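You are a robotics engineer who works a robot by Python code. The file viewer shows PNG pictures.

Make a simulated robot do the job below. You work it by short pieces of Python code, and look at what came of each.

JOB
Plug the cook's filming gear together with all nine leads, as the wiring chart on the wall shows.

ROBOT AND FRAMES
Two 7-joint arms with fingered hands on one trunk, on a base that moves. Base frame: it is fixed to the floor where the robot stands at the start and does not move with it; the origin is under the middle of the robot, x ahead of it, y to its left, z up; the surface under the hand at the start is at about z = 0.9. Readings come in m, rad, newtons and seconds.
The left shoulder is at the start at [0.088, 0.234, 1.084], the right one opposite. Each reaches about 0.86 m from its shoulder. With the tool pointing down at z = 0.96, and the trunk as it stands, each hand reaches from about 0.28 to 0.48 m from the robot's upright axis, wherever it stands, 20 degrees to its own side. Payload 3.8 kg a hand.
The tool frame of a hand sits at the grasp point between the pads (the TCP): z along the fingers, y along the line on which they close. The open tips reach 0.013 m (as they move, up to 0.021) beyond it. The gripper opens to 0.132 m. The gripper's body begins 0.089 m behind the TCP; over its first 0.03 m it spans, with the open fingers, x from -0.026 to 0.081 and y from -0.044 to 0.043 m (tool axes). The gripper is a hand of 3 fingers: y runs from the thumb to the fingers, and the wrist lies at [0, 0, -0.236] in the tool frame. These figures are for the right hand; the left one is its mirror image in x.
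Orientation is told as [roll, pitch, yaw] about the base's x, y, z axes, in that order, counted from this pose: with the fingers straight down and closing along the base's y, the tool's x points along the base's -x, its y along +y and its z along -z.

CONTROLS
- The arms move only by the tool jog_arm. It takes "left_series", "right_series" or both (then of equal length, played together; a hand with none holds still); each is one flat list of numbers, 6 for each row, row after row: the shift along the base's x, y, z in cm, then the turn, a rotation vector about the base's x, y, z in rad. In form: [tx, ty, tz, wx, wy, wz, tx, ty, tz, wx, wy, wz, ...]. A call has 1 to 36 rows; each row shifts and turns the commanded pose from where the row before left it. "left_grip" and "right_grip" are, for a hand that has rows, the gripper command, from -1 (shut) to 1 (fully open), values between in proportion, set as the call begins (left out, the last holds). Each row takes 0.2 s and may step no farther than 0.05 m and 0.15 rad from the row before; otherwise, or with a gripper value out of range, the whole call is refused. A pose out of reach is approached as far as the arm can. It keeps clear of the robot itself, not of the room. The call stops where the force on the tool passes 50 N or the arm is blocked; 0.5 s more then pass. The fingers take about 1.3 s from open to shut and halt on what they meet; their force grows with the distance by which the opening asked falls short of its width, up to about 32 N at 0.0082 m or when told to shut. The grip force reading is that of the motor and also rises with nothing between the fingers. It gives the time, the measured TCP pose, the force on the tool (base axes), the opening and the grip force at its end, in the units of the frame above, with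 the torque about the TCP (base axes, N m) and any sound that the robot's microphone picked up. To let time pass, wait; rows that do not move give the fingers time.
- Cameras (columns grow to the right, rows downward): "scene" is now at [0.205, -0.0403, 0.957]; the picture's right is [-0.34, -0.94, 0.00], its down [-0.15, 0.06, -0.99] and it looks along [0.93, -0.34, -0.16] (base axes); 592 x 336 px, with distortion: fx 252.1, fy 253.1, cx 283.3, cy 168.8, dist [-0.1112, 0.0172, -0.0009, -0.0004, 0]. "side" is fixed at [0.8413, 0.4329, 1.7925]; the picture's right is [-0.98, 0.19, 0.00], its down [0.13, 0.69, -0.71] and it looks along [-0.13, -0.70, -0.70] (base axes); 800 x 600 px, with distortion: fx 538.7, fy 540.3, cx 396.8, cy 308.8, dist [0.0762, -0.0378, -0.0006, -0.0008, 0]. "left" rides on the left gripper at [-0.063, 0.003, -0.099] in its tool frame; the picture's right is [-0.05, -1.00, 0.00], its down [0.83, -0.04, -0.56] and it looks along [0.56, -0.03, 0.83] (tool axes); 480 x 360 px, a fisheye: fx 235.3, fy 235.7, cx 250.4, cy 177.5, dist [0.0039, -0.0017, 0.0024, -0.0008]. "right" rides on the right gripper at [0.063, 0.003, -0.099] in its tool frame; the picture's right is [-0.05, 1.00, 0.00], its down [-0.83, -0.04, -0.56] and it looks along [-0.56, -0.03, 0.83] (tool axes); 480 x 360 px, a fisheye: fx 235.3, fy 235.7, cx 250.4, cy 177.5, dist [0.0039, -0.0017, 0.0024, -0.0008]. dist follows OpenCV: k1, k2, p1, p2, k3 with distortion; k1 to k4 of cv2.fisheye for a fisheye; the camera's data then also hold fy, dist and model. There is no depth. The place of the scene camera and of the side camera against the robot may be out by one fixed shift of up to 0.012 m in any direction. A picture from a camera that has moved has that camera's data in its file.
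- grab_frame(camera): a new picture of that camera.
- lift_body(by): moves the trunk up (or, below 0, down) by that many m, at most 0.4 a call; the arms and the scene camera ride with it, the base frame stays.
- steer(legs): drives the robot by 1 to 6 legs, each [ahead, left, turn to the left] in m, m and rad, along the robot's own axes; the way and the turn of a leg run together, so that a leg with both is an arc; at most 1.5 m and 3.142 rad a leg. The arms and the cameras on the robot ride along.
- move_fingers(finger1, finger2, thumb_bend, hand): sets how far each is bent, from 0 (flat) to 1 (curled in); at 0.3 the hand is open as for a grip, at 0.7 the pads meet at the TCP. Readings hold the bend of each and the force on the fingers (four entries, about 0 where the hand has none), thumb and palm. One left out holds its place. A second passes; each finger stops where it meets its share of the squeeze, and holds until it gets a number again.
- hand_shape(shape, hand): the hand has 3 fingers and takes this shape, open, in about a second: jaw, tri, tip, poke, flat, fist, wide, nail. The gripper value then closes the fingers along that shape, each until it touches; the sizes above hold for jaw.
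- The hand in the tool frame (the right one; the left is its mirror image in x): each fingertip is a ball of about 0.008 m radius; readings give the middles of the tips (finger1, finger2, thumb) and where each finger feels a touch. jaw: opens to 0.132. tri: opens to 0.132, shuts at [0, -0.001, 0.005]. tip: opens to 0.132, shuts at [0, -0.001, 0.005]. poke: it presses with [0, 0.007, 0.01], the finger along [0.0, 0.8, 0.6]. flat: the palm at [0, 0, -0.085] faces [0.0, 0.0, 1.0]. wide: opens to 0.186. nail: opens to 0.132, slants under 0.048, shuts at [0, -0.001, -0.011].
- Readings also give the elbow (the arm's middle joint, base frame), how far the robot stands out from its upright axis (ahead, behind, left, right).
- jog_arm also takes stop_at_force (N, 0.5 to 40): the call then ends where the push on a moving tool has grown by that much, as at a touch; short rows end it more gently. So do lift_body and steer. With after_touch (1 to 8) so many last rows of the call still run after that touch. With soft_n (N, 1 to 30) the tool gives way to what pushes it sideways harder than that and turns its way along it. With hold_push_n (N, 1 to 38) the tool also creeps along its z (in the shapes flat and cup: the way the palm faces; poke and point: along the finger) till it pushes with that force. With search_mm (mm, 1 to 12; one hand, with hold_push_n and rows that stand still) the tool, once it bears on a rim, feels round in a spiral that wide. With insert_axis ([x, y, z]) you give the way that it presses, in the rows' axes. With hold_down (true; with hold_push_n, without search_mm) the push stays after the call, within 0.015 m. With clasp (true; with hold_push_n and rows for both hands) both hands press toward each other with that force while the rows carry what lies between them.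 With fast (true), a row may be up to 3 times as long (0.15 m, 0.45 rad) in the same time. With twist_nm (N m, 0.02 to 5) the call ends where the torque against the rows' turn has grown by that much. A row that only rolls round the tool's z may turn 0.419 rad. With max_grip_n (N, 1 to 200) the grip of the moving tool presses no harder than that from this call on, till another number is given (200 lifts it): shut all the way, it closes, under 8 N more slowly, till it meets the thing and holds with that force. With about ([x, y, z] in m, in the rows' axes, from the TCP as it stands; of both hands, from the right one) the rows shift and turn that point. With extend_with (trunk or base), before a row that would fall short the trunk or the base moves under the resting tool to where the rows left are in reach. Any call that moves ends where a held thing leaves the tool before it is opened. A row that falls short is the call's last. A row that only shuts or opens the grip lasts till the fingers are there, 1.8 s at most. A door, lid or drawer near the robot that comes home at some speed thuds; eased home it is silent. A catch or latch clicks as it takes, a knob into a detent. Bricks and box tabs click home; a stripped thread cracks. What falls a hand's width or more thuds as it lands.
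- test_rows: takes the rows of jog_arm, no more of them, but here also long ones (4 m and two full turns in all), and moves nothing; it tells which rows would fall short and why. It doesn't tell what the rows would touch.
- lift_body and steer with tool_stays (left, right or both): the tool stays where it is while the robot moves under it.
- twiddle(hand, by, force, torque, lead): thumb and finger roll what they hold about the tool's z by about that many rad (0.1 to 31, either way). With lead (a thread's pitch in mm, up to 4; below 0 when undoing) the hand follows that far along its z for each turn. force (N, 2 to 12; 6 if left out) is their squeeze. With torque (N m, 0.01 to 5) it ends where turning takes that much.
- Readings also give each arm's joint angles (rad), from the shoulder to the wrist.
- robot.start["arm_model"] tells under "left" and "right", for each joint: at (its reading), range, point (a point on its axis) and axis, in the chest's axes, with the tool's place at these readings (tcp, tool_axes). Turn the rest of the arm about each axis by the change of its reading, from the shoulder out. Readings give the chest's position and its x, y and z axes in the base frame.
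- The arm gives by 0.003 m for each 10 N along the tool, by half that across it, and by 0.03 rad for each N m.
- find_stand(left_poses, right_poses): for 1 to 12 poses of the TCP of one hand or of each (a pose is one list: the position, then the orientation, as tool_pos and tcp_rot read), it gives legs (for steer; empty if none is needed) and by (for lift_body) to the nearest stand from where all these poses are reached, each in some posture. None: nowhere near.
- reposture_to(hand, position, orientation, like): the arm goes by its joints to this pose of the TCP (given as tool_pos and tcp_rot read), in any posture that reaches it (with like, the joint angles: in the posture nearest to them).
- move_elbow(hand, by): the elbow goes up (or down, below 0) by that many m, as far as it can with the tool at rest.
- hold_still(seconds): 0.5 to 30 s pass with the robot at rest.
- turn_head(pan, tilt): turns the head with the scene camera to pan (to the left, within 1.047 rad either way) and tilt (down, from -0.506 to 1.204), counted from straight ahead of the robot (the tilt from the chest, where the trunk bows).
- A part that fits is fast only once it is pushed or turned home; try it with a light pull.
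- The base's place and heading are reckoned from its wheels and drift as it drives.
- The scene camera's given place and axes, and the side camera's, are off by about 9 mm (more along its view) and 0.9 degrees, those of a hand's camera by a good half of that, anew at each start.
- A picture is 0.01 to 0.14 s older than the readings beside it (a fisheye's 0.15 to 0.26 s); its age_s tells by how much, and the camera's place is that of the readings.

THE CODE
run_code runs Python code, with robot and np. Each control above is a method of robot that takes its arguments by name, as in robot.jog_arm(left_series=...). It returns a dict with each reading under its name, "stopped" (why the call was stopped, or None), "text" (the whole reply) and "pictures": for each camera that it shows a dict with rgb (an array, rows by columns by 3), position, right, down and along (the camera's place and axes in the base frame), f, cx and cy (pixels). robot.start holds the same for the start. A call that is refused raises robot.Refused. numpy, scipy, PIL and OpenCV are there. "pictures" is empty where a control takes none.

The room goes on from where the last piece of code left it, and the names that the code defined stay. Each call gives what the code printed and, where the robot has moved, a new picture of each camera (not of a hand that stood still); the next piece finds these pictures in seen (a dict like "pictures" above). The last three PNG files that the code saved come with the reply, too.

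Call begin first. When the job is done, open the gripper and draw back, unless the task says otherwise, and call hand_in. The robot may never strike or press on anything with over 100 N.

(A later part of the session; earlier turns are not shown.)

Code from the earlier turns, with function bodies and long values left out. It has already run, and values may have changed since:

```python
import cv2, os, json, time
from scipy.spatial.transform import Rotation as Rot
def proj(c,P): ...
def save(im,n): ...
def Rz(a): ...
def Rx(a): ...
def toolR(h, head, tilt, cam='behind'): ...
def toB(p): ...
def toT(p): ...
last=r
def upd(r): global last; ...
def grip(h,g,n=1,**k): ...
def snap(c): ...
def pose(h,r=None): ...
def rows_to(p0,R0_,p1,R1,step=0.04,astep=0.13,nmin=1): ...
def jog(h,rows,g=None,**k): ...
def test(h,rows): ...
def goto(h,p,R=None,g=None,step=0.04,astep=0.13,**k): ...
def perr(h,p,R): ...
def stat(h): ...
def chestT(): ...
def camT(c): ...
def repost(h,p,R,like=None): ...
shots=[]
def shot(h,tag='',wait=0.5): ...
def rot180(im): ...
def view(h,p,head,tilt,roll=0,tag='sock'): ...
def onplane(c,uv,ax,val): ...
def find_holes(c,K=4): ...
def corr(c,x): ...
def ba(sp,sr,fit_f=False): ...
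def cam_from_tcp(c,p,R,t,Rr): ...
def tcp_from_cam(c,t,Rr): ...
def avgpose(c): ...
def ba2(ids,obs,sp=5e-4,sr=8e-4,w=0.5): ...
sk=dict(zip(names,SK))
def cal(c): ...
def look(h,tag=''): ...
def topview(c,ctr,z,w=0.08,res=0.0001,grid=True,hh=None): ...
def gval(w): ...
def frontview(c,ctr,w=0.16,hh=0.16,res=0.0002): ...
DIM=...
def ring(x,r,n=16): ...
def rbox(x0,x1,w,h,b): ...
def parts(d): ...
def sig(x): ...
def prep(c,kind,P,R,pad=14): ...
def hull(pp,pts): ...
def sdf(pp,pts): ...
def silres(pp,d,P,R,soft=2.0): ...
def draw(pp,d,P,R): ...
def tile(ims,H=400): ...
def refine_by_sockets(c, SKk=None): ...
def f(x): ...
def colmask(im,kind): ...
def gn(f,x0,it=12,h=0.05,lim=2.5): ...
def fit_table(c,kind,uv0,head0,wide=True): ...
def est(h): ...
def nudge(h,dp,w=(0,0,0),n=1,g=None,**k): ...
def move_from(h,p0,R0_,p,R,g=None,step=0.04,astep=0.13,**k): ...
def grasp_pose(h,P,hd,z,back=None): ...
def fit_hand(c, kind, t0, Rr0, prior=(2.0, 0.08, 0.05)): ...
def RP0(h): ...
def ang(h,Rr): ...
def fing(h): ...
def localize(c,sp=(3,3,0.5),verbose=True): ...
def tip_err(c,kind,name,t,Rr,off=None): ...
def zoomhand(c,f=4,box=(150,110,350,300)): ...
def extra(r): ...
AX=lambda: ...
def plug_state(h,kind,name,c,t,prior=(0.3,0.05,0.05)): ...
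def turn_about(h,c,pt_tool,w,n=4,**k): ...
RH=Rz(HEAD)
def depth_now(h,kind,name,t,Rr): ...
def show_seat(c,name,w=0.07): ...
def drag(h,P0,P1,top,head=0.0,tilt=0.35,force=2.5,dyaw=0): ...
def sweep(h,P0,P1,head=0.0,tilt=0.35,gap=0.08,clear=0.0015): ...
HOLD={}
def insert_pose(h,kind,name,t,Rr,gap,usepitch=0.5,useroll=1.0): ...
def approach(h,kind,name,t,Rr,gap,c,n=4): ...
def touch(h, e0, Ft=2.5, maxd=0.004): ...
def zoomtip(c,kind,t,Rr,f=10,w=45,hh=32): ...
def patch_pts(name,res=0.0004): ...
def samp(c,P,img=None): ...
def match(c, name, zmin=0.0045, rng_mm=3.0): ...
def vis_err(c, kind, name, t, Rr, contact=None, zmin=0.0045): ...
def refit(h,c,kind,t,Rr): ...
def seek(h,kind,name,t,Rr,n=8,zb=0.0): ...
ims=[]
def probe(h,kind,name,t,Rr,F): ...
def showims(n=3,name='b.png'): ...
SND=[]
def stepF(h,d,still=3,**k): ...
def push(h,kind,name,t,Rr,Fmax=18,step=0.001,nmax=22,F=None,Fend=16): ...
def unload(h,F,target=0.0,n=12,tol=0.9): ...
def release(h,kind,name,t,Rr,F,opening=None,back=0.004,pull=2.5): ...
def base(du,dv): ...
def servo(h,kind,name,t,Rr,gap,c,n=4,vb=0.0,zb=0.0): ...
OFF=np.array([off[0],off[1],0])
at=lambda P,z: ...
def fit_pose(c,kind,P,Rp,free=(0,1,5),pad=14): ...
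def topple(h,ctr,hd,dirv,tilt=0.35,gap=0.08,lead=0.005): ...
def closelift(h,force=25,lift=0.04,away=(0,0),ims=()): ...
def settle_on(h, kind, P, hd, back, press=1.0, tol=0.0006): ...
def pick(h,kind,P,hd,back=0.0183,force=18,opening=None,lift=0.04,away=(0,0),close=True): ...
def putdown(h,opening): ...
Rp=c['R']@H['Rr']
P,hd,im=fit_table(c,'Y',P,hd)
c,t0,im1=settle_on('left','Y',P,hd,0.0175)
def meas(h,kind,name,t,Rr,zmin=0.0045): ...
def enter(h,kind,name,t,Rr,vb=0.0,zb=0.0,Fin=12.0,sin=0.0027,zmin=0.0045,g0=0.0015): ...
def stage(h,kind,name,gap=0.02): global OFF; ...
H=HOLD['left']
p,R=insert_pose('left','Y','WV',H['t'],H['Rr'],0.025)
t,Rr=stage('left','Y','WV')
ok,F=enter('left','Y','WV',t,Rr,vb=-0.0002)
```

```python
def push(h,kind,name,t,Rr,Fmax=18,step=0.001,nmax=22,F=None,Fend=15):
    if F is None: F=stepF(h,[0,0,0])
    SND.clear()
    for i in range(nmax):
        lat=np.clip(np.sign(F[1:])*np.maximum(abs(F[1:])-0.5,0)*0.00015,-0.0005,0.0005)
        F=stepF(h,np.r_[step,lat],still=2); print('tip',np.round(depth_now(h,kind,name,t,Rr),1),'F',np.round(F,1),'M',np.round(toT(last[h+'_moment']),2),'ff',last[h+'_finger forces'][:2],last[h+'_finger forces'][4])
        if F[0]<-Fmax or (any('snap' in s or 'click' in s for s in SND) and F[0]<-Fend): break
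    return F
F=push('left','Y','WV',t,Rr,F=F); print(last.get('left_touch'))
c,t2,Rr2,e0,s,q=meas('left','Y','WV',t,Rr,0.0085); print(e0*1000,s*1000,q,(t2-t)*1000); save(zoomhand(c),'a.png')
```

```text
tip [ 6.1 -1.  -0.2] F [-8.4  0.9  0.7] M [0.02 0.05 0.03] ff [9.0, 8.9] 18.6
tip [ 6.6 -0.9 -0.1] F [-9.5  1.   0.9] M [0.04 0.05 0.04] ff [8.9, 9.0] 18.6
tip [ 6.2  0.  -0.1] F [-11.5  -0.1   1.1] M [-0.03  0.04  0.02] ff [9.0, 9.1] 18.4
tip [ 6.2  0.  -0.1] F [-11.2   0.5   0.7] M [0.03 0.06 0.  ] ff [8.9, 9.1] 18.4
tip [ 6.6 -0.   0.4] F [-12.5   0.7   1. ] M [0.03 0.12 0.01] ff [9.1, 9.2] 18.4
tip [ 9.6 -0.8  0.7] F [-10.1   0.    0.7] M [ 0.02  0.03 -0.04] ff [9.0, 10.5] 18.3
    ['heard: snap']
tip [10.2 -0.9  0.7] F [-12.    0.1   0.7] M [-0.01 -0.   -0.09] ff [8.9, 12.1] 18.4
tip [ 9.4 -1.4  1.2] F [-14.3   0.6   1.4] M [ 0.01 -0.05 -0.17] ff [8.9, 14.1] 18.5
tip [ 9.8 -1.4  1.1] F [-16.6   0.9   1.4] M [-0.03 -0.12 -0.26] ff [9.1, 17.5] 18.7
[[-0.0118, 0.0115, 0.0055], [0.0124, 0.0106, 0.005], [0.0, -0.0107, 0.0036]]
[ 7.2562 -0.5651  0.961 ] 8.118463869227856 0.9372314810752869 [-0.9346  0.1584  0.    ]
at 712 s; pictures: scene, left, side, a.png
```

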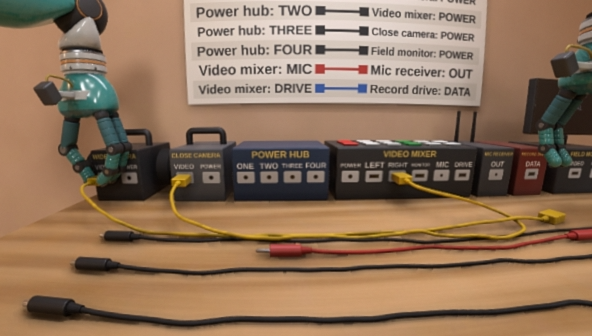

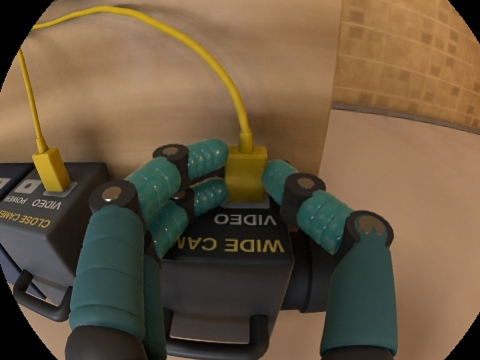

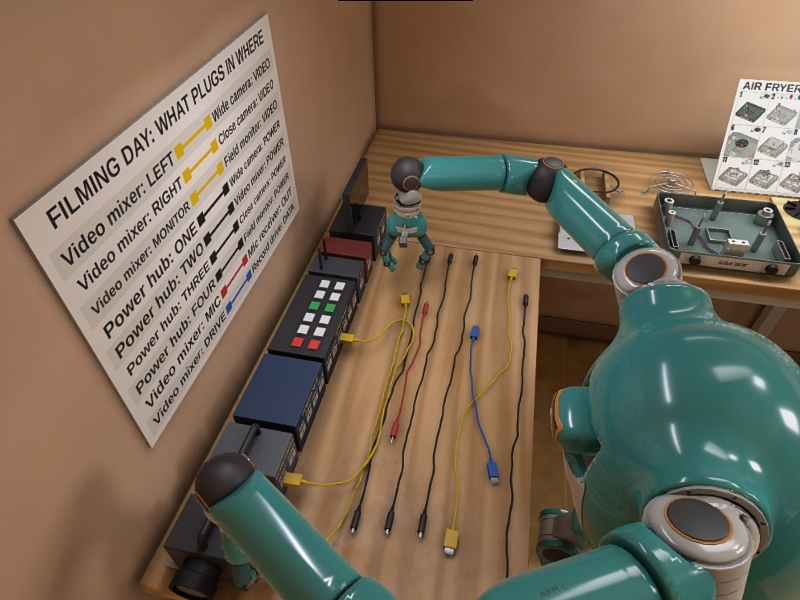

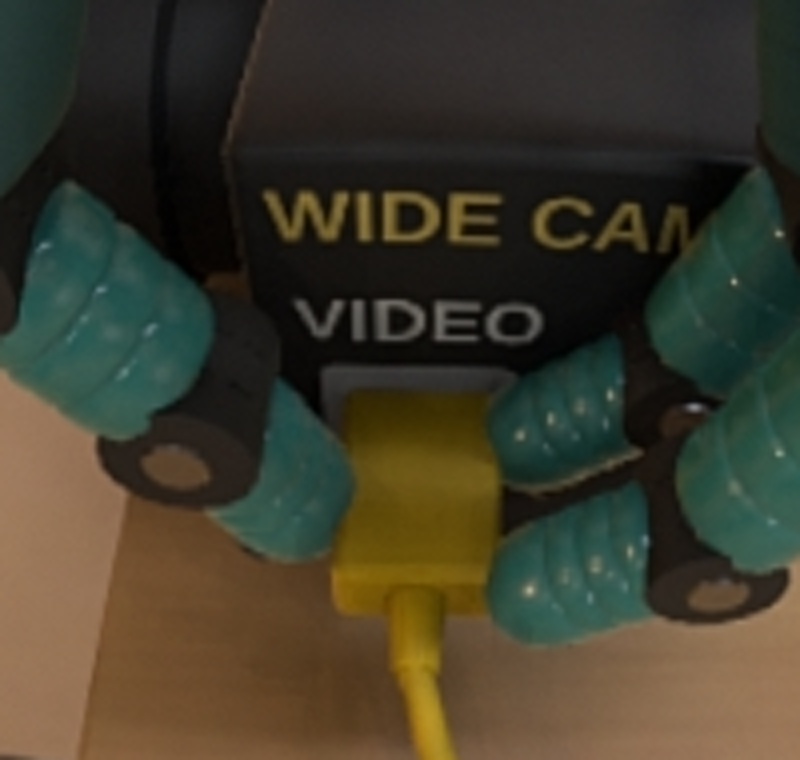

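```python
def release(h,kind,name,t,Rr,F,opening=None,back=0.004,pull=2.5,dv=0.0):
    F=unload(h,F,pull); c,t2,Rr2,e0,s,q=meas(h,kind,name,t,Rr,0.0085); print('pulled: s %.1f'%(s*1000)); F=unload(h,F,0)
    r=grip(h,gval(opening or DIM[kind]['W']+0.006)); 
    if dv: stepF(h,[0,dv,0],still=0)
    fing(h)
    c,t2,Rr2,e0,s,q=meas(h,kind,name,t,Rr,0.0085); print('released: e',np.round(e0*1000,1),'s %.1f'%(s*1000),'q %.2f'%q); SEAT[name]=s
    im=zoomhand(c)
    r=nudge(h,[-back,0,0.03],n=8,stop_at_force=6); goto(h,pose(h)[0]+[-0.04,0,0.06]); return im
SEAT={}
im=release('left','Y','WV',t,Rr,F); save(im,'b.png')
goto('left',[0.70,0.50,1.08],toolR('left',0,0))
goto('right',[0.78,-0.17,1.0],toolR('right',-np.pi/2+0.15,0),g=gval(0.05)); c=look('right'); save(topview(c,[0.79,-0.17],0.905,0.2,0.00025),'a.png')
```

```text
unloaded F [ 3.  -0.4 -0.4]
pulled: s 8.1
unloaded F [-0.1 -1.1  0. ]
left gap 0.0271 gf 0.1 ff [0.0, 0.8, 0.1, 0.0, 0.0, 0.0] tips [[-0.0118, 0.0212, 0.0051], [0.0115, 0.0225, 0.005], [-0.0003, -0.0225, 0.0044]] F [-0.884 -0.478  0.2  ] M [ 0.0023 -0.0315 -0.01  ]
released: e [ 8.1 -0.2 -0.2] s 8.0 q 0.95
at 726 s; pictures: scene, right, left, side, b.png, a.png
```

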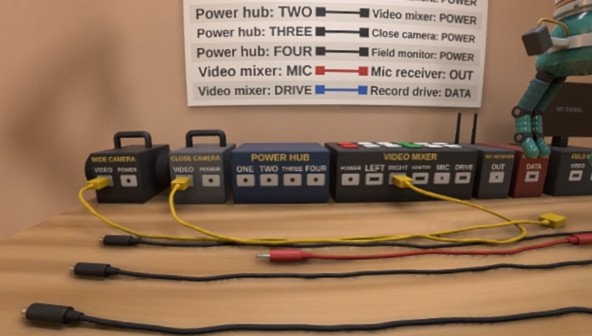

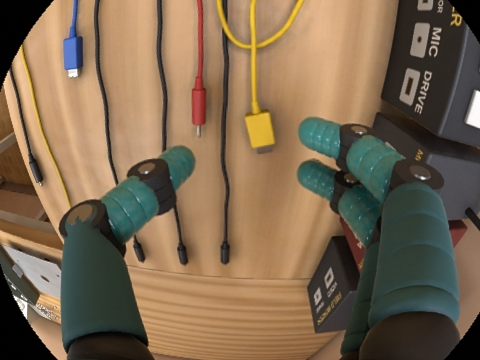

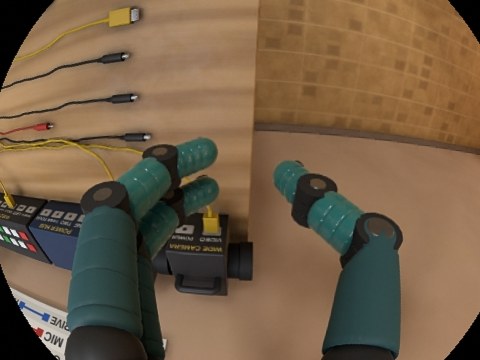

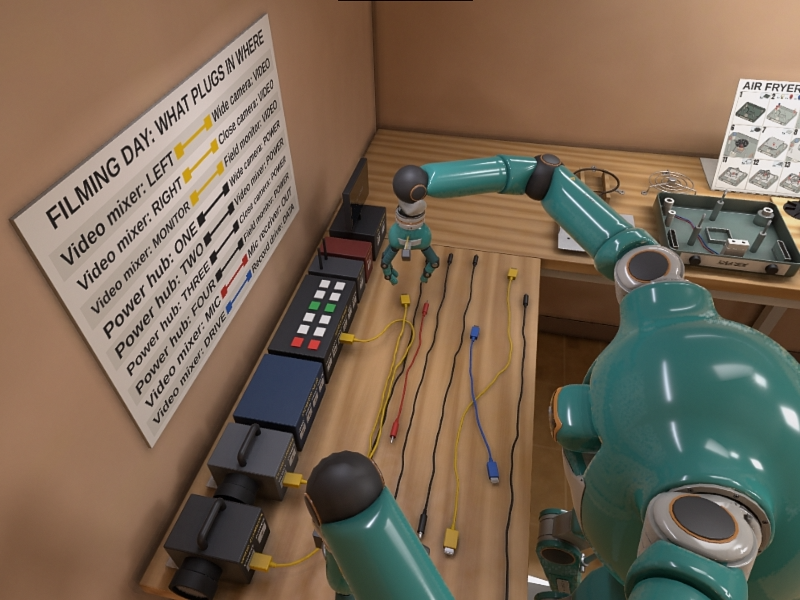

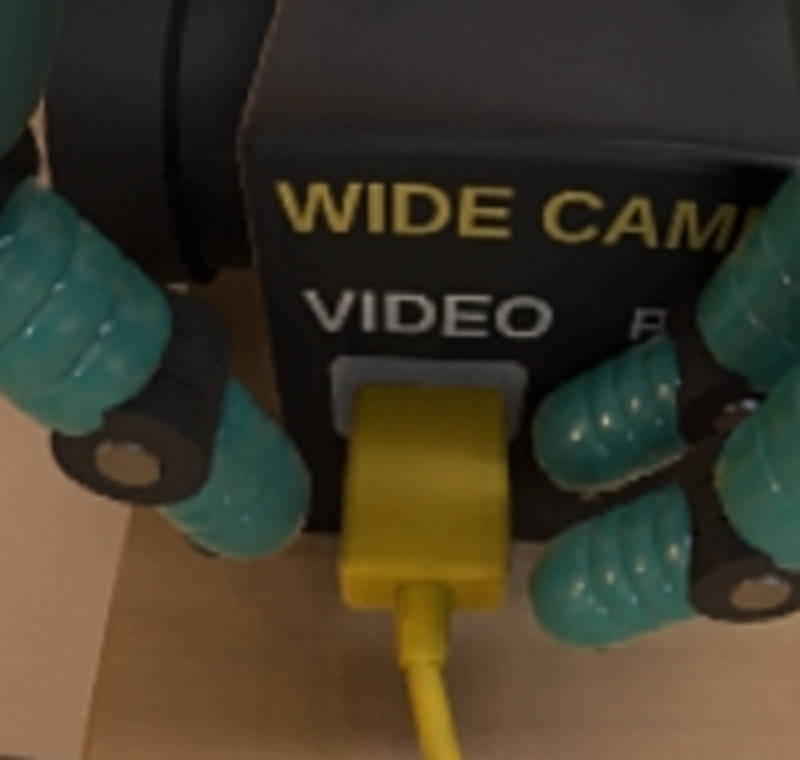

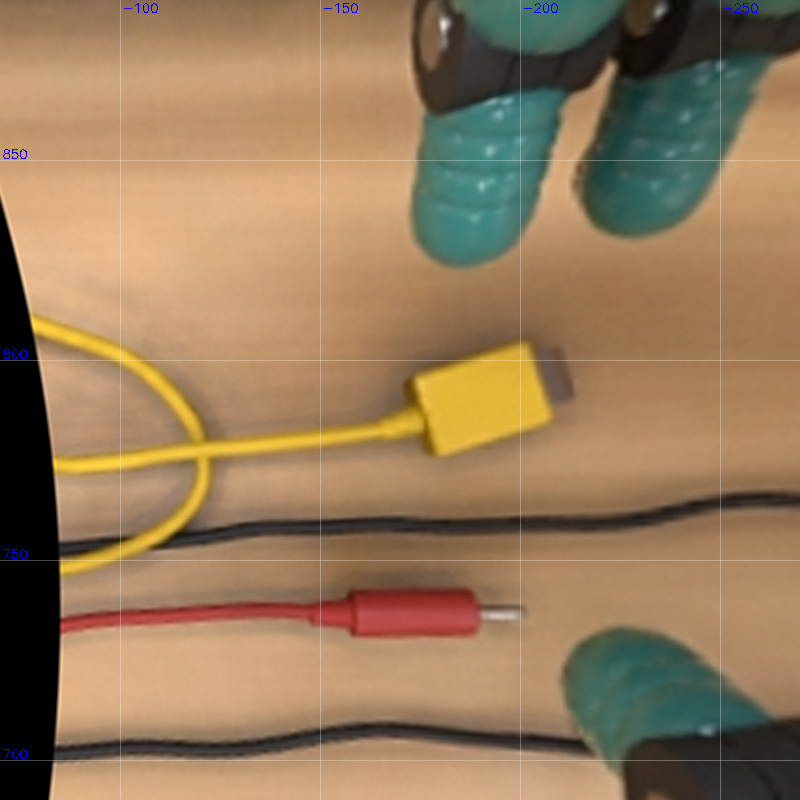

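```python
P,Rp,im=fit_pose(c,'Y',np.array([0.794,-0.203,0.906]),Rz(-1.25),free=(0,1,3,5)); print(P,Rot.from_matrix(Rp).as_euler('xyz')); save(im,'b.png')
P,hd,im=fit_table(c,'Y',[0.794,-0.203],-1.25); print(P,hd)
pick('right','Y',P,hd,back=0.0182,opening=0.027)
```

```text
[ 0.7943 -0.2023  0.906 ] [-0.0477  0.     -1.2655]
[ 0.7946 -0.2022  0.906 ] -1.2586502192003262
err [-0.7  0.5] z 0.9161 Fz 0.4
err [ 0.6 -0.4] z 0.9157 Fz 0.0
err [-0.6 -0.2] z 0.9145 Fz 2.7
t0 [-18.1875  -0.6766   8.6071]
right gap 0.0159 gf 11.9 ff [1.3, 1.5, 0.1, 0.0, 5.9, 0.0] tips [[0.0112, 0.016, 0.0063], [-0.0116, 0.0163, 0.006], [0.0, -0.0188, 0.0052]] F [-0.6391  0.4915  4.2   ] M [-0.0463  0.1107  0.    ]
right gap 0.0186 gf 18.2 ff [7.6, 7.6, 0.0, 0.0, 15.4, 0.0] tips [[0.0126, 0.0155, 0.0054], [-0.0118, 0.0153, 0.0052], [-0.0001, -0.0173, 0.0033]] F [-0.1308  0.0537  0.    ] M [-0.0169  0.0146  0.    ]
inhand [-18.1332  -0.0761   8.2157] [ 0.0059 -0.0185 -0.0021]
at 736 s; pictures: scene, right, side, b.png, a.png
```

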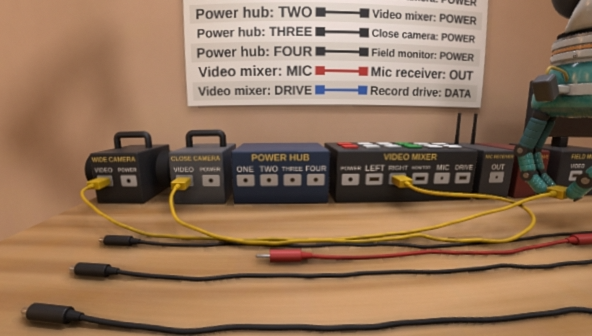

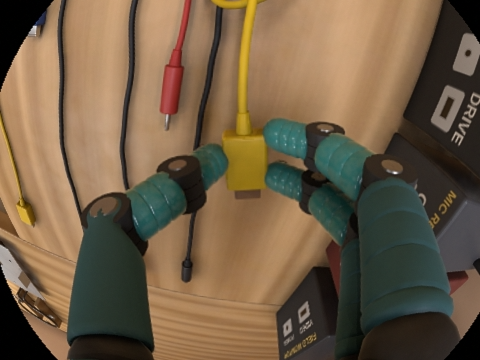

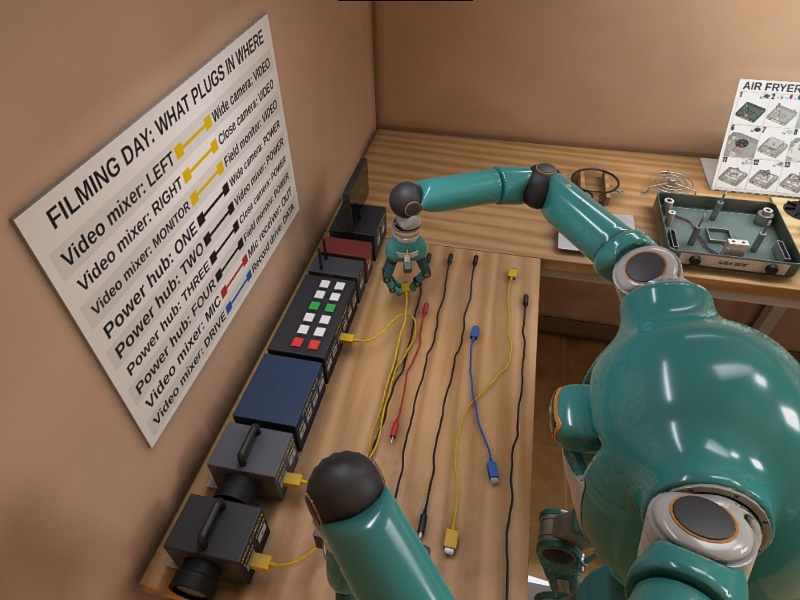

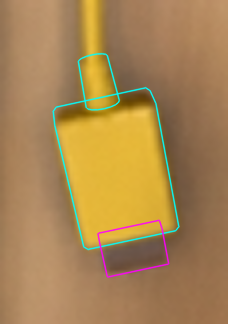

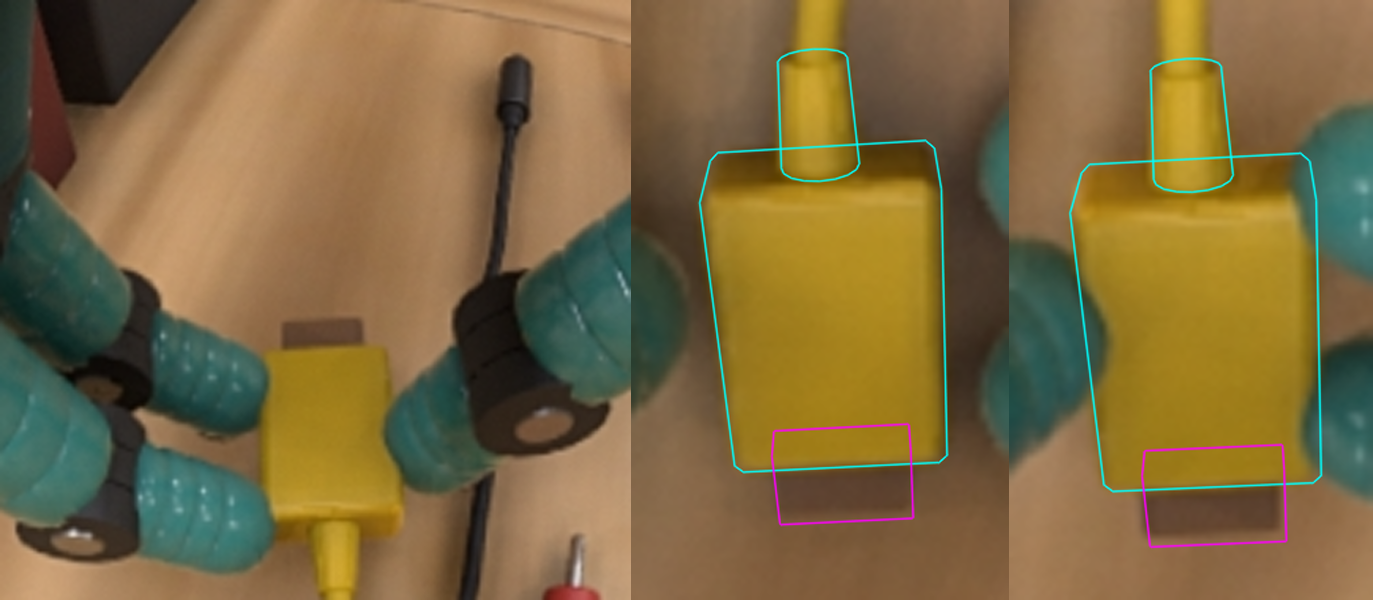

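```python
H=HOLD['right']; p,R=insert_pose('right','Y','ML',H['t'],H['Rr'],0.025); print(p)
goto('right',[0.81,-0.15,0.98],toolR('right',-0.85,0),step=0.012,astep=0.08,stop_at_force=4)
goto('right',[0.835,-0.08,0.99],toolR('right',-0.3,0),step=0.015,astep=0.08)
goto('right',[0.835,p[1],0.99],R,step=0.02,astep=0.08)
t,Rr=stage('right','Y','ML',0.022); fing('right'); save(zoomhand(cal(shots[-1])),'a.png')
```

```text
[0.8426 0.0268 0.9483]
seen ['H2', 'ROUT', 'MD', 'ML'] off [-0.1313  0.2034 -0.6055] rot [1.1871 0.1591 0.3852] res 0.24111779796334076
inhand [-17.6363  -0.533    8.2155] [ 0.0058 -0.0185 -0.0006]
servo err [-23.93   0.34   1.46] q 0.99
servo err [-6.15 -1.62  0.09] q 0.97
right gap 0.0178 gf 18.0 ff [7.2, 7.5, 0.0, 0.0, 15.1, 0.0] tips [[0.0126, 0.0155, 0.0054], [-0.0113, 0.0142, 0.0052], [-0.0003, -0.0172, 0.0037]] F [-0.3388  0.2919 -0.1   ] M [ 0.0315  0.0023 -0.01  ]
at 745 s; pictures: scene, right, side, a.png
```

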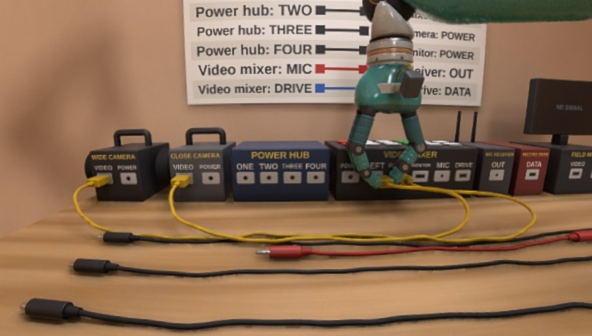

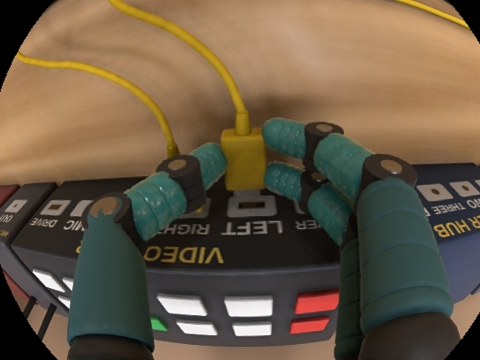

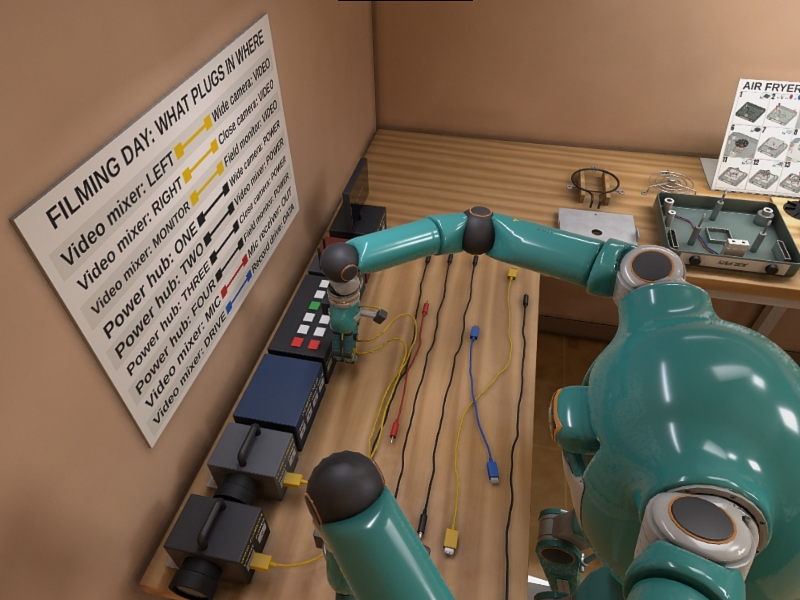

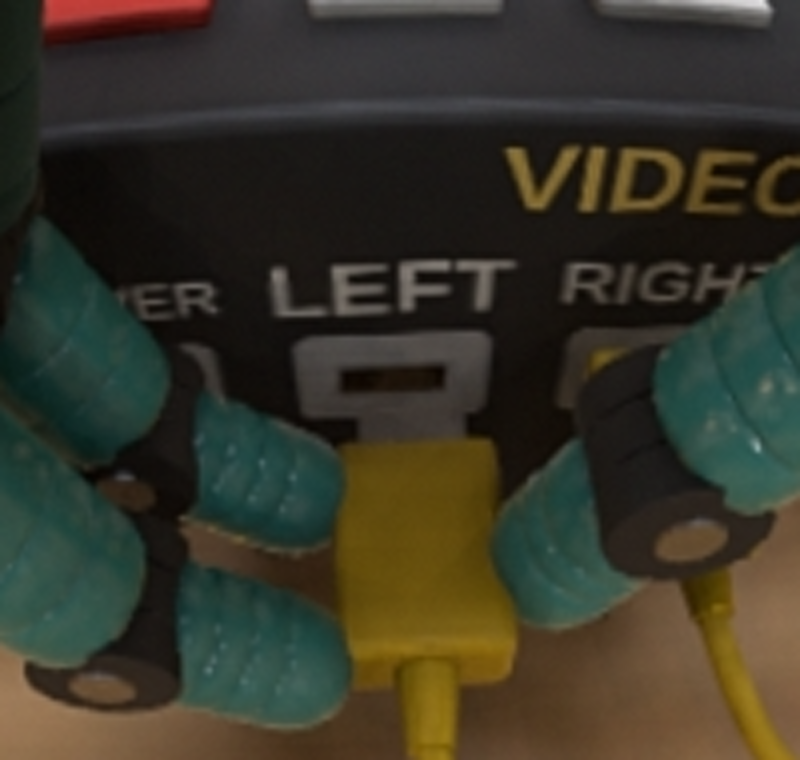

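```python
def seat(h,kind,name,t,Rr,vb=0.0,zb=0.0,**k):
    ims.clear(); ok,F=enter(h,kind,name,t,Rr,vb=vb,zb=zb,**k); print('entered',ok); ims[:]=ims[-8:]; showims(4)
    if not ok: return False,F
    F=push(h,kind,name,t,Rr,F=F)
    c,t2,Rr2,e0,s,q=meas(h,kind,name,t,Rr,0.0085); print('after push e',e0*1000,'s',s*1000,q,(t2-t)*1000); save(zoomhand(c),'a.png')
    return any('snap' in s or 'click' in s for s in SND),F
ok,F=seat('right','Y','ML',t,Rr,vb=0.0002); print(ok)
```

```text
free F [-0.2  0.  -0.2] e [-6.1 -1.8  0.1] s -6.0 q 0.97 slip [-0.1 -0.1] yaw -0.00
free F [ 0.1 -0.3  0.2] e [-2.5 -0.5 -0.4] s -2.8 q 0.95 slip [-0.2 -0.2] yaw -0.01
free F [ 0.3 -0.2  0.2] e [-1.7  0.5 -0.2] s -1.9 q 0.95 slip [-0.1 -0.2] yaw -0.01
free F [0.5 0.  0.2] e [-0.9  0.3  0.6] s -0.4 q 0.94 slip [-0.1 -0.2] yaw -0.01
cont F [-1.4  0.2  0.4] e [ 0.8  0.2 -0.4] s 0.5 q 0.94 slip [ 0.  -0.1] yaw -0.01
cont F [-2.  -0.1 -1. ] e [0.2 0.5 1.4] s 1.4 q 0.94 slip [0.3 0.1] yaw -0.00
cont F [-4.1 -0.1 -0.4] e [1.9 0.2 0.4] s 2.3 q 0.93 slip [ 0.4 -0. ] yaw -0.01
cont F [-5.3 -0.1  0.7] e [ 2.4  0.2 -0.2] s 2.2 q 0.93 slip [ 0.3 -0.1] yaw -0.01
cont F [-6.5  0.1  0.4] e [2.8 0.3 0.4] s 3.1 q 0.93 slip [ 0.5 -0. ] yaw -0.01
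entered True
tip [4.4 1.  1.7] F [-7.5 -0.1 -0.3] M [ 0.01  0.08 -0.04] ff [8.0, 7.9] 16.4
tip [ 5.2 -0.1  0.9] F [-9.8 -0.3  1.1] M [ 0.02  0.06 -0.02] ff [8.0, 8.0] 16.5
tip [5.4 0.  0.7] F [-10.5  -0.1   1.1] M [ 0.01  0.13 -0.03] ff [8.1, 8.0] 16.6
tip [6.  1.3 0. ] F [-12.7  -0.9   0.2] M [ 0.02  0.07 -0.01] ff [8.1, 7.5] 16.5
tip [6.5 1.5 0.3] F [-13.3  -0.2   0.8] M [-0.01  0.1  -0.03] ff [7.4, 7.5] 15.3
tip [7.4 0.2 1.4] F [-10.4   0.3  -0.3] M [ 0.03 -0.03  0.07] ff [7.3, 9.5] 14.8
tip [7.7 0.5 1.4] F [-13.3  -0.6  -0.2] M [-0.01 -0.02  0.12] ff [7.3, 10.7] 15.2
tip [7.9 0.3 1.5] F [-14.    0.3  -0.8] M [-0.01  0.03  0.16] ff [7.3, 11.5] 14.9
tip [9.1 0.7 1.7] F [-15.2   0.    0.8] M [ 0.02 -0.08  0.19] ff [7.2, 14.0] 15.1
    ['heard: snap']
tip [9.4 0.5 1.8] F [-18.   -1.   -0.4] M [-0.02 -0.08  0.29] ff [7.8, 16.7] 15.9
after push e [7.1055 0.5152 0.7859] s 7.718618969582764 0.9403954744338989 [ 1.3176 -0.1457  0.0007]
True
at 763 s; pictures: scene, right, side, b.png, a.png
```

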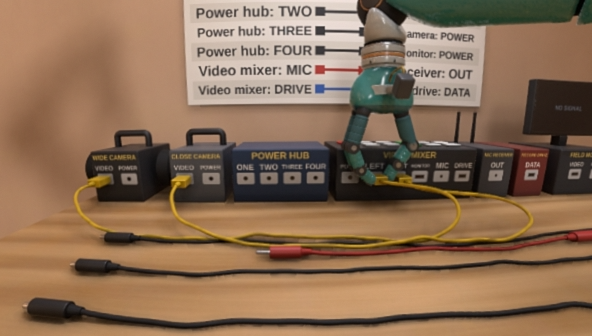

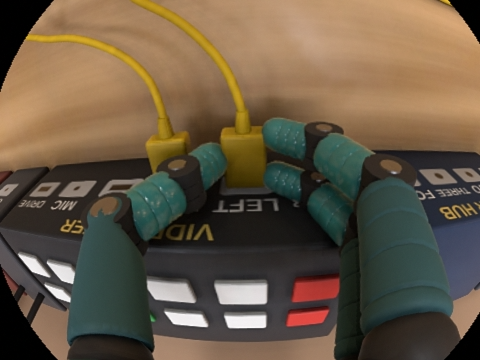

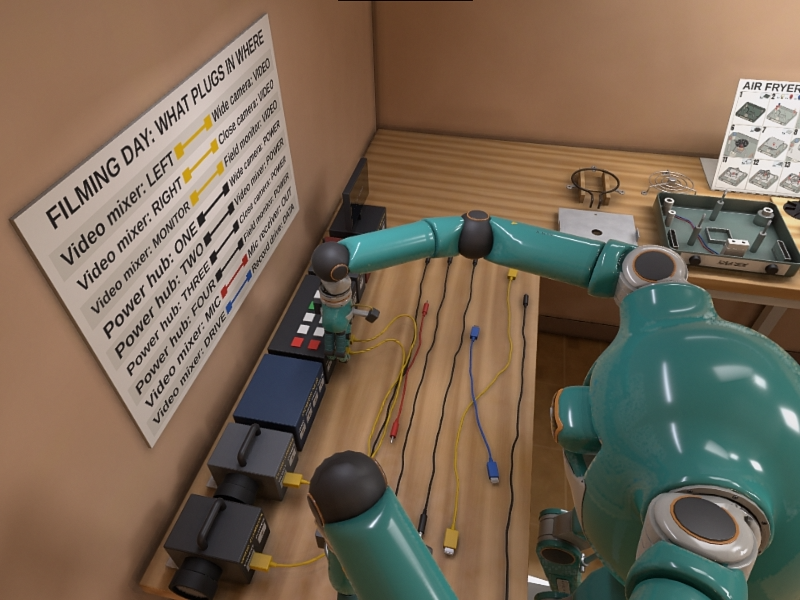

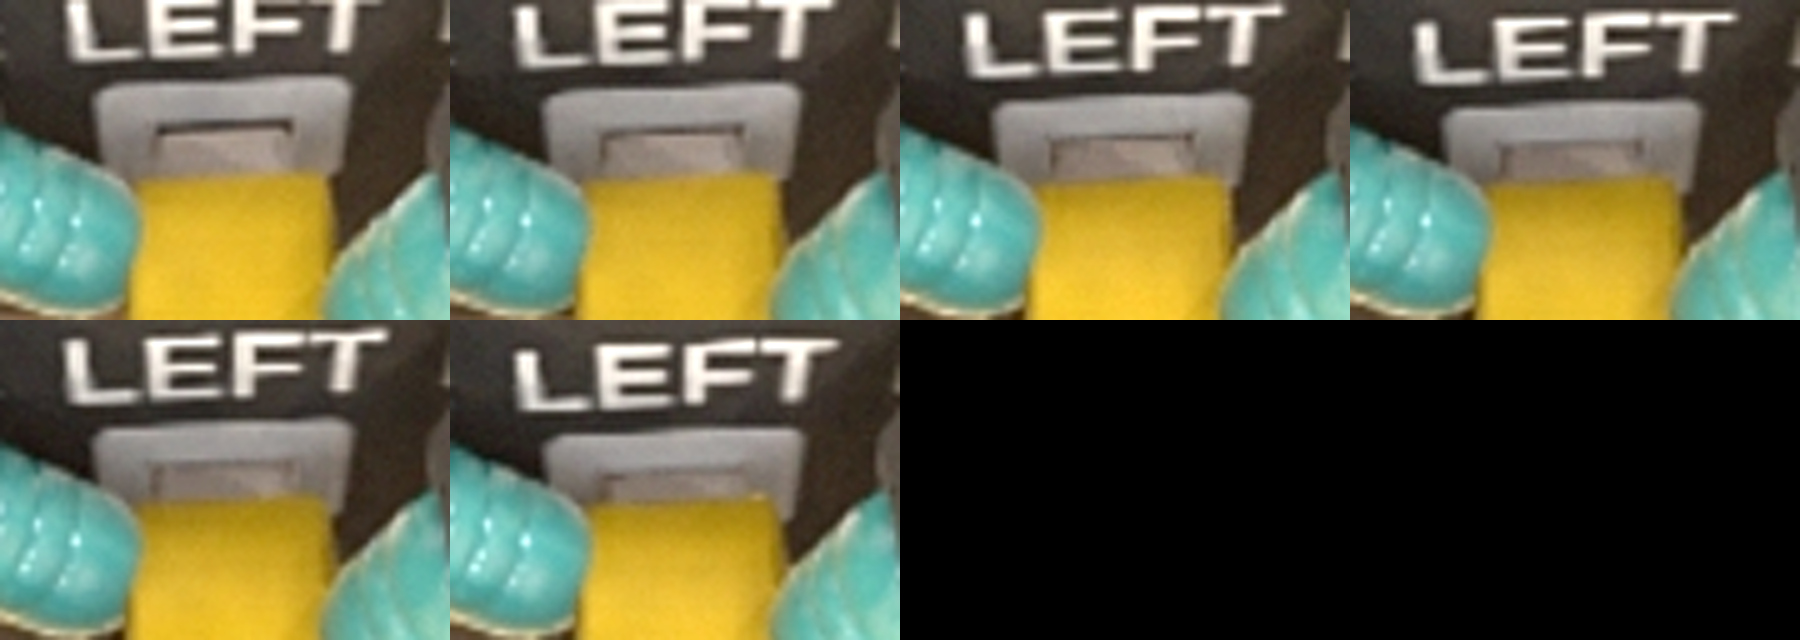

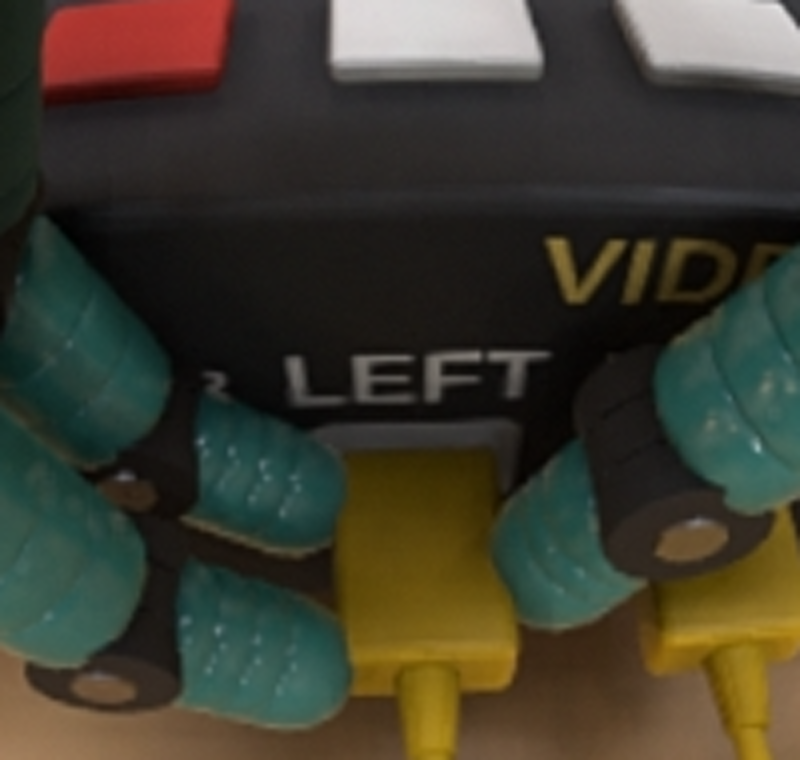

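```python
def repush(h,kind,name,t,Rr,F,opening,shift=0.003,dv=0.0,Fp=13,force=15):
    F=unload(h,F,0); grip(h,gval(opening)); F=stepF(h,[-shift,dv,0]); print('open F',F); fing(h)
    c=look(h); t,Rr=refit(h,c,kind,t+Rr[:,0]*shift,Rr); print('inhand',t*1000)
    stepF(h,[0,-dv,0],still=0); grip(h,-1,max_grip_n=force); F=stepF(h,[0,0,0]); 
    F=push(h,kind,name,t,Rr,Fmax=Fp,step=0.0012,nmax=9,F=F)
    c,t2,Rr2,e0,s,q=meas(h,kind,name,t,Rr,0.0085); print('after repush s %.1f'%(s*1000)); return t2,Rr2,F
t2,Rr2,F=repush('right','Y','ML',t,Rr,F,0.024,dv=0.0007)
im=release('right','Y','ML',t2,Rr2,F,opening=0.0245,dv=0.0008); save(im,'b.png')
```

```text
unloaded F [ 0.5  0.1 -0.6]
open F [0.4765 2.8156 1.28  ]
right gap 0.023 gf 0.0 ff [0.1, 0.0, 0.1, 0.1, 3.0, 0.1] tips [[0.0119, 0.019, 0.0047], [-0.0118, 0.019, 0.0054], [0.0004, -0.0218, 0.0042]] F [0.282  2.1773 1.7   ] M [-0.0446  0.003   0.    ]
inhand [-20.214   -2.0287   8.1647]
tip [ 7.1 -0.7 -1.8] F [-4.3  1.4 -0.4] M [ 0.01  0.01 -0.03] ff [6.9, 7.0] 12.3
tip [ 6.8 -0.5 -0.6] F [-7.3  0.6  0.4] M [0.03 0.03 0.  ] ff [7.5, 6.4] 12.9
tip [ 7.3 -0.6 -0.6] F [-9.   1.3  0.2] M [-0.01  0.08  0.01] ff [8.4, 6.8] 12.7
tip [ 6.2 -0.6 -0.3] F [-9.9  0.6  0.3] M [0.01 0.09 0.01] ff [8.4, 6.3] 13.2
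tip [ 6.5 -0.6 -0.4] F [-13.1   0.2   0.1] M [0.03 0.09 0.02] ff [8.7, 6.3] 13.6
after repush s 8.0
unloaded F [1.8 0.2 0.2]
pulled: s 7.9
unloaded F [0.8 1.2 0. ]
right gap 0.0246 gf 0.0 ff [0.0, 0.0, 0.0, 0.0, 2.5, 0.0] tips [[0.0121, 0.0177, 0.0042], [-0.0118, 0.0195, 0.0049], [-0.0002, -0.0184, 0.0027]] F [-0.993   0.5603  1.2   ] M [-0.0485  0.0122  0.01  ]
released: e [ 8.3  0.2 -0.4] s 7.9 q 0.96
at 789 s; pictures: scene, right, side, b.png
```

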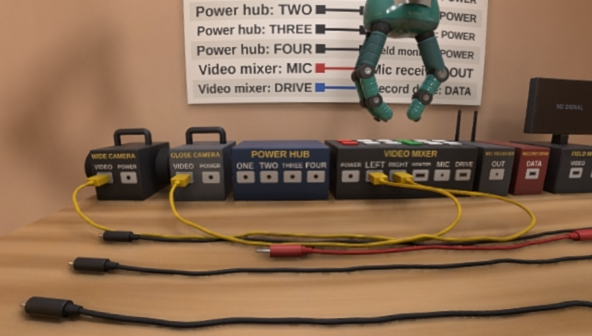

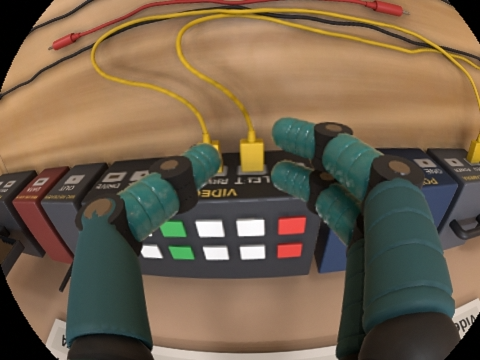

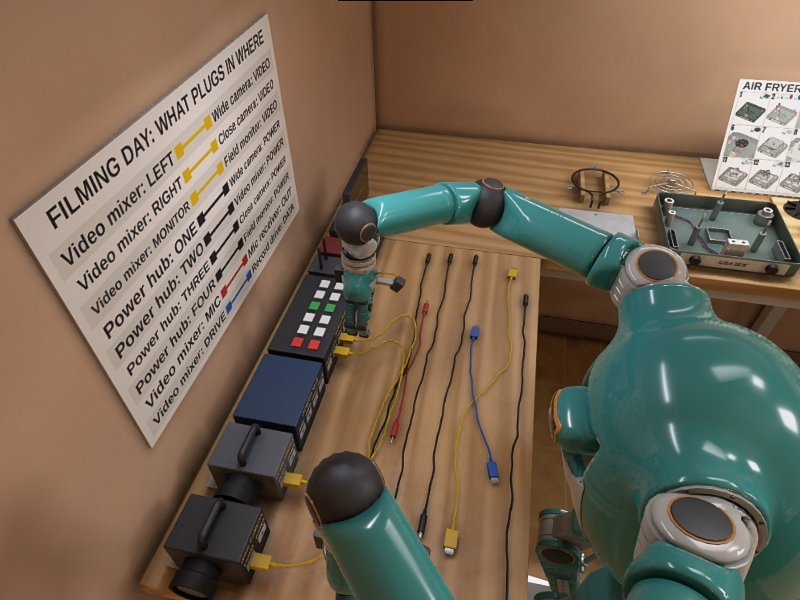

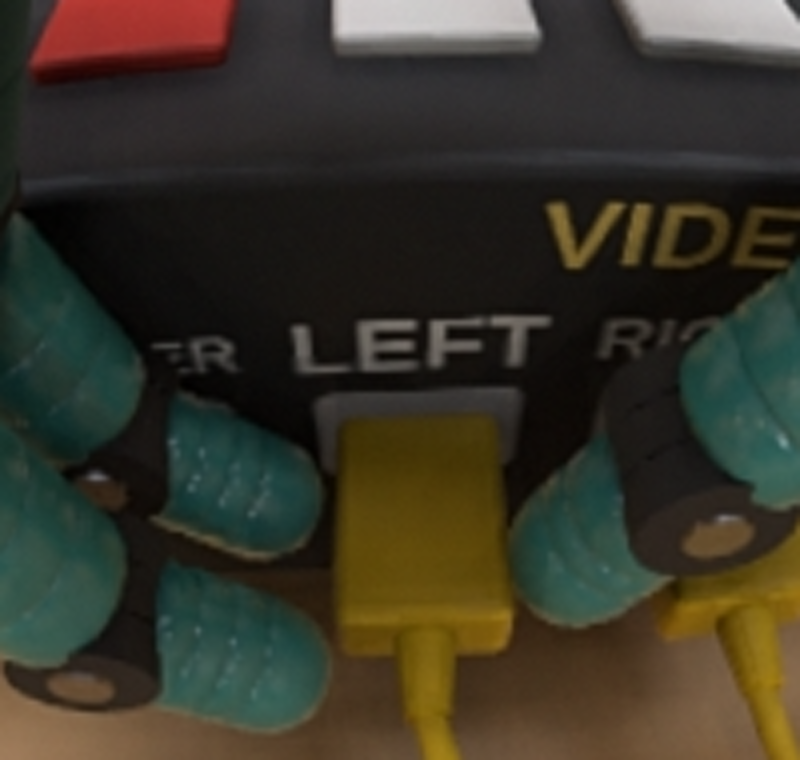

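```python
goto('right',[0.72,-0.06,1.10],toolR('right',0,0),g=1.0)
goto('left',[0.70,0.42,1.10],toolR('left',0,0),g=1.0)
base(0,-0.10)
def mosaic(cs,ctr=(0.69,0.02),w=1.0,hh=0.44,res=0.00055,z=0.903):
    xs=np.arange(int(w/res))*res; ys=np.arange(int(hh/res))*res; X,Y=np.meshgrid(xs,ys)
    P=np.stack([ctr[0]+hh/2-Y,ctr[1]+w/2-X,np.full(X.shape,z)],-1); best=np.full(X.shape,1e9); out=np.zeros(X.shape+(3,),np.uint8)
    for c in cs:
        uv=proj(c,P.reshape(-1,3)).astype(np.float32).reshape(X.shape+(2,)); im=cv2.remap(c['rgb'],uv[...,0],uv[...,1],cv2.INTER_CUBIC)
        m=np.ones(c['rgb'].shape[:2],np.uint8); yy,xx=np.mgrid[0:360,0:480]; m[np.hypot(xx-250,yy-178)>240]=0
        if c['h']=='left': m[(yy>130)&(((xx>45)&(xx<140))|((xx>320)&(xx<430)))]=0
        else: m[(yy>112)&(((xx>50)&(xx<150))|((xx>345)&(xx<470)))]=0
        ok=cv2.remap(m,uv[...,0],uv[...,1],cv2.INTER_NEAREST)>0
        d=np.linalg.norm(P-c['position'],axis=-1)+np.where(ok,0,1e3); sel=d<best; out[sel]=im[sel]; best[sel]=d[sel]
    ov=out.copy()
    for v in np.arange(-0.5,0.55,0.05):
        i=int((ctr[1]+w/2-v)/res); cv2.line(ov,(i,0),(i,ov.shape[0]),(255,255,255),1); cv2.putText(out,'%d'%round(v*1000),(i+2,12),0,0.42,(0,255,255),1)
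    for u in np.arange(0.45,0.95,0.05):
        j=int((ctr[0]+hh/2-u)/res); cv2.line(ov,(0,j),(ov.shape[1],j),(255,255,255),1); cv2.putText(out,'%d'%round(u*1000),(2,j-2),0,0.42,(0,255,255),1)
    return cv2.addWeighted(out,.8,ov,.2,0)
def survey(us=(0.78,0.64)):
    cs=[]; bv=toT(list(last['robot x, y, heading'][:2])+[0])[1]
    for h,vs in(('left',(0.36,0.18)),('right',(-0.30,-0.08))):
        for k,u in enumerate(us):
            for v in (vs if k==0 else vs[::-1]):
                goto(h,[u,v,1.06],toolR(h,0,0),g=1.0); cs.append(look(h))
        goto(h,[0.68,vs[0]+np.sign(vs[0])*0.04,1.08])
    return cs
cs=survey(); save(mosaic(cs),'a.png')
```

```text
base None [0.2763 0.0688 0.    ] -0.397
at 811 s; pictures: scene, right, left, side, a.png
```

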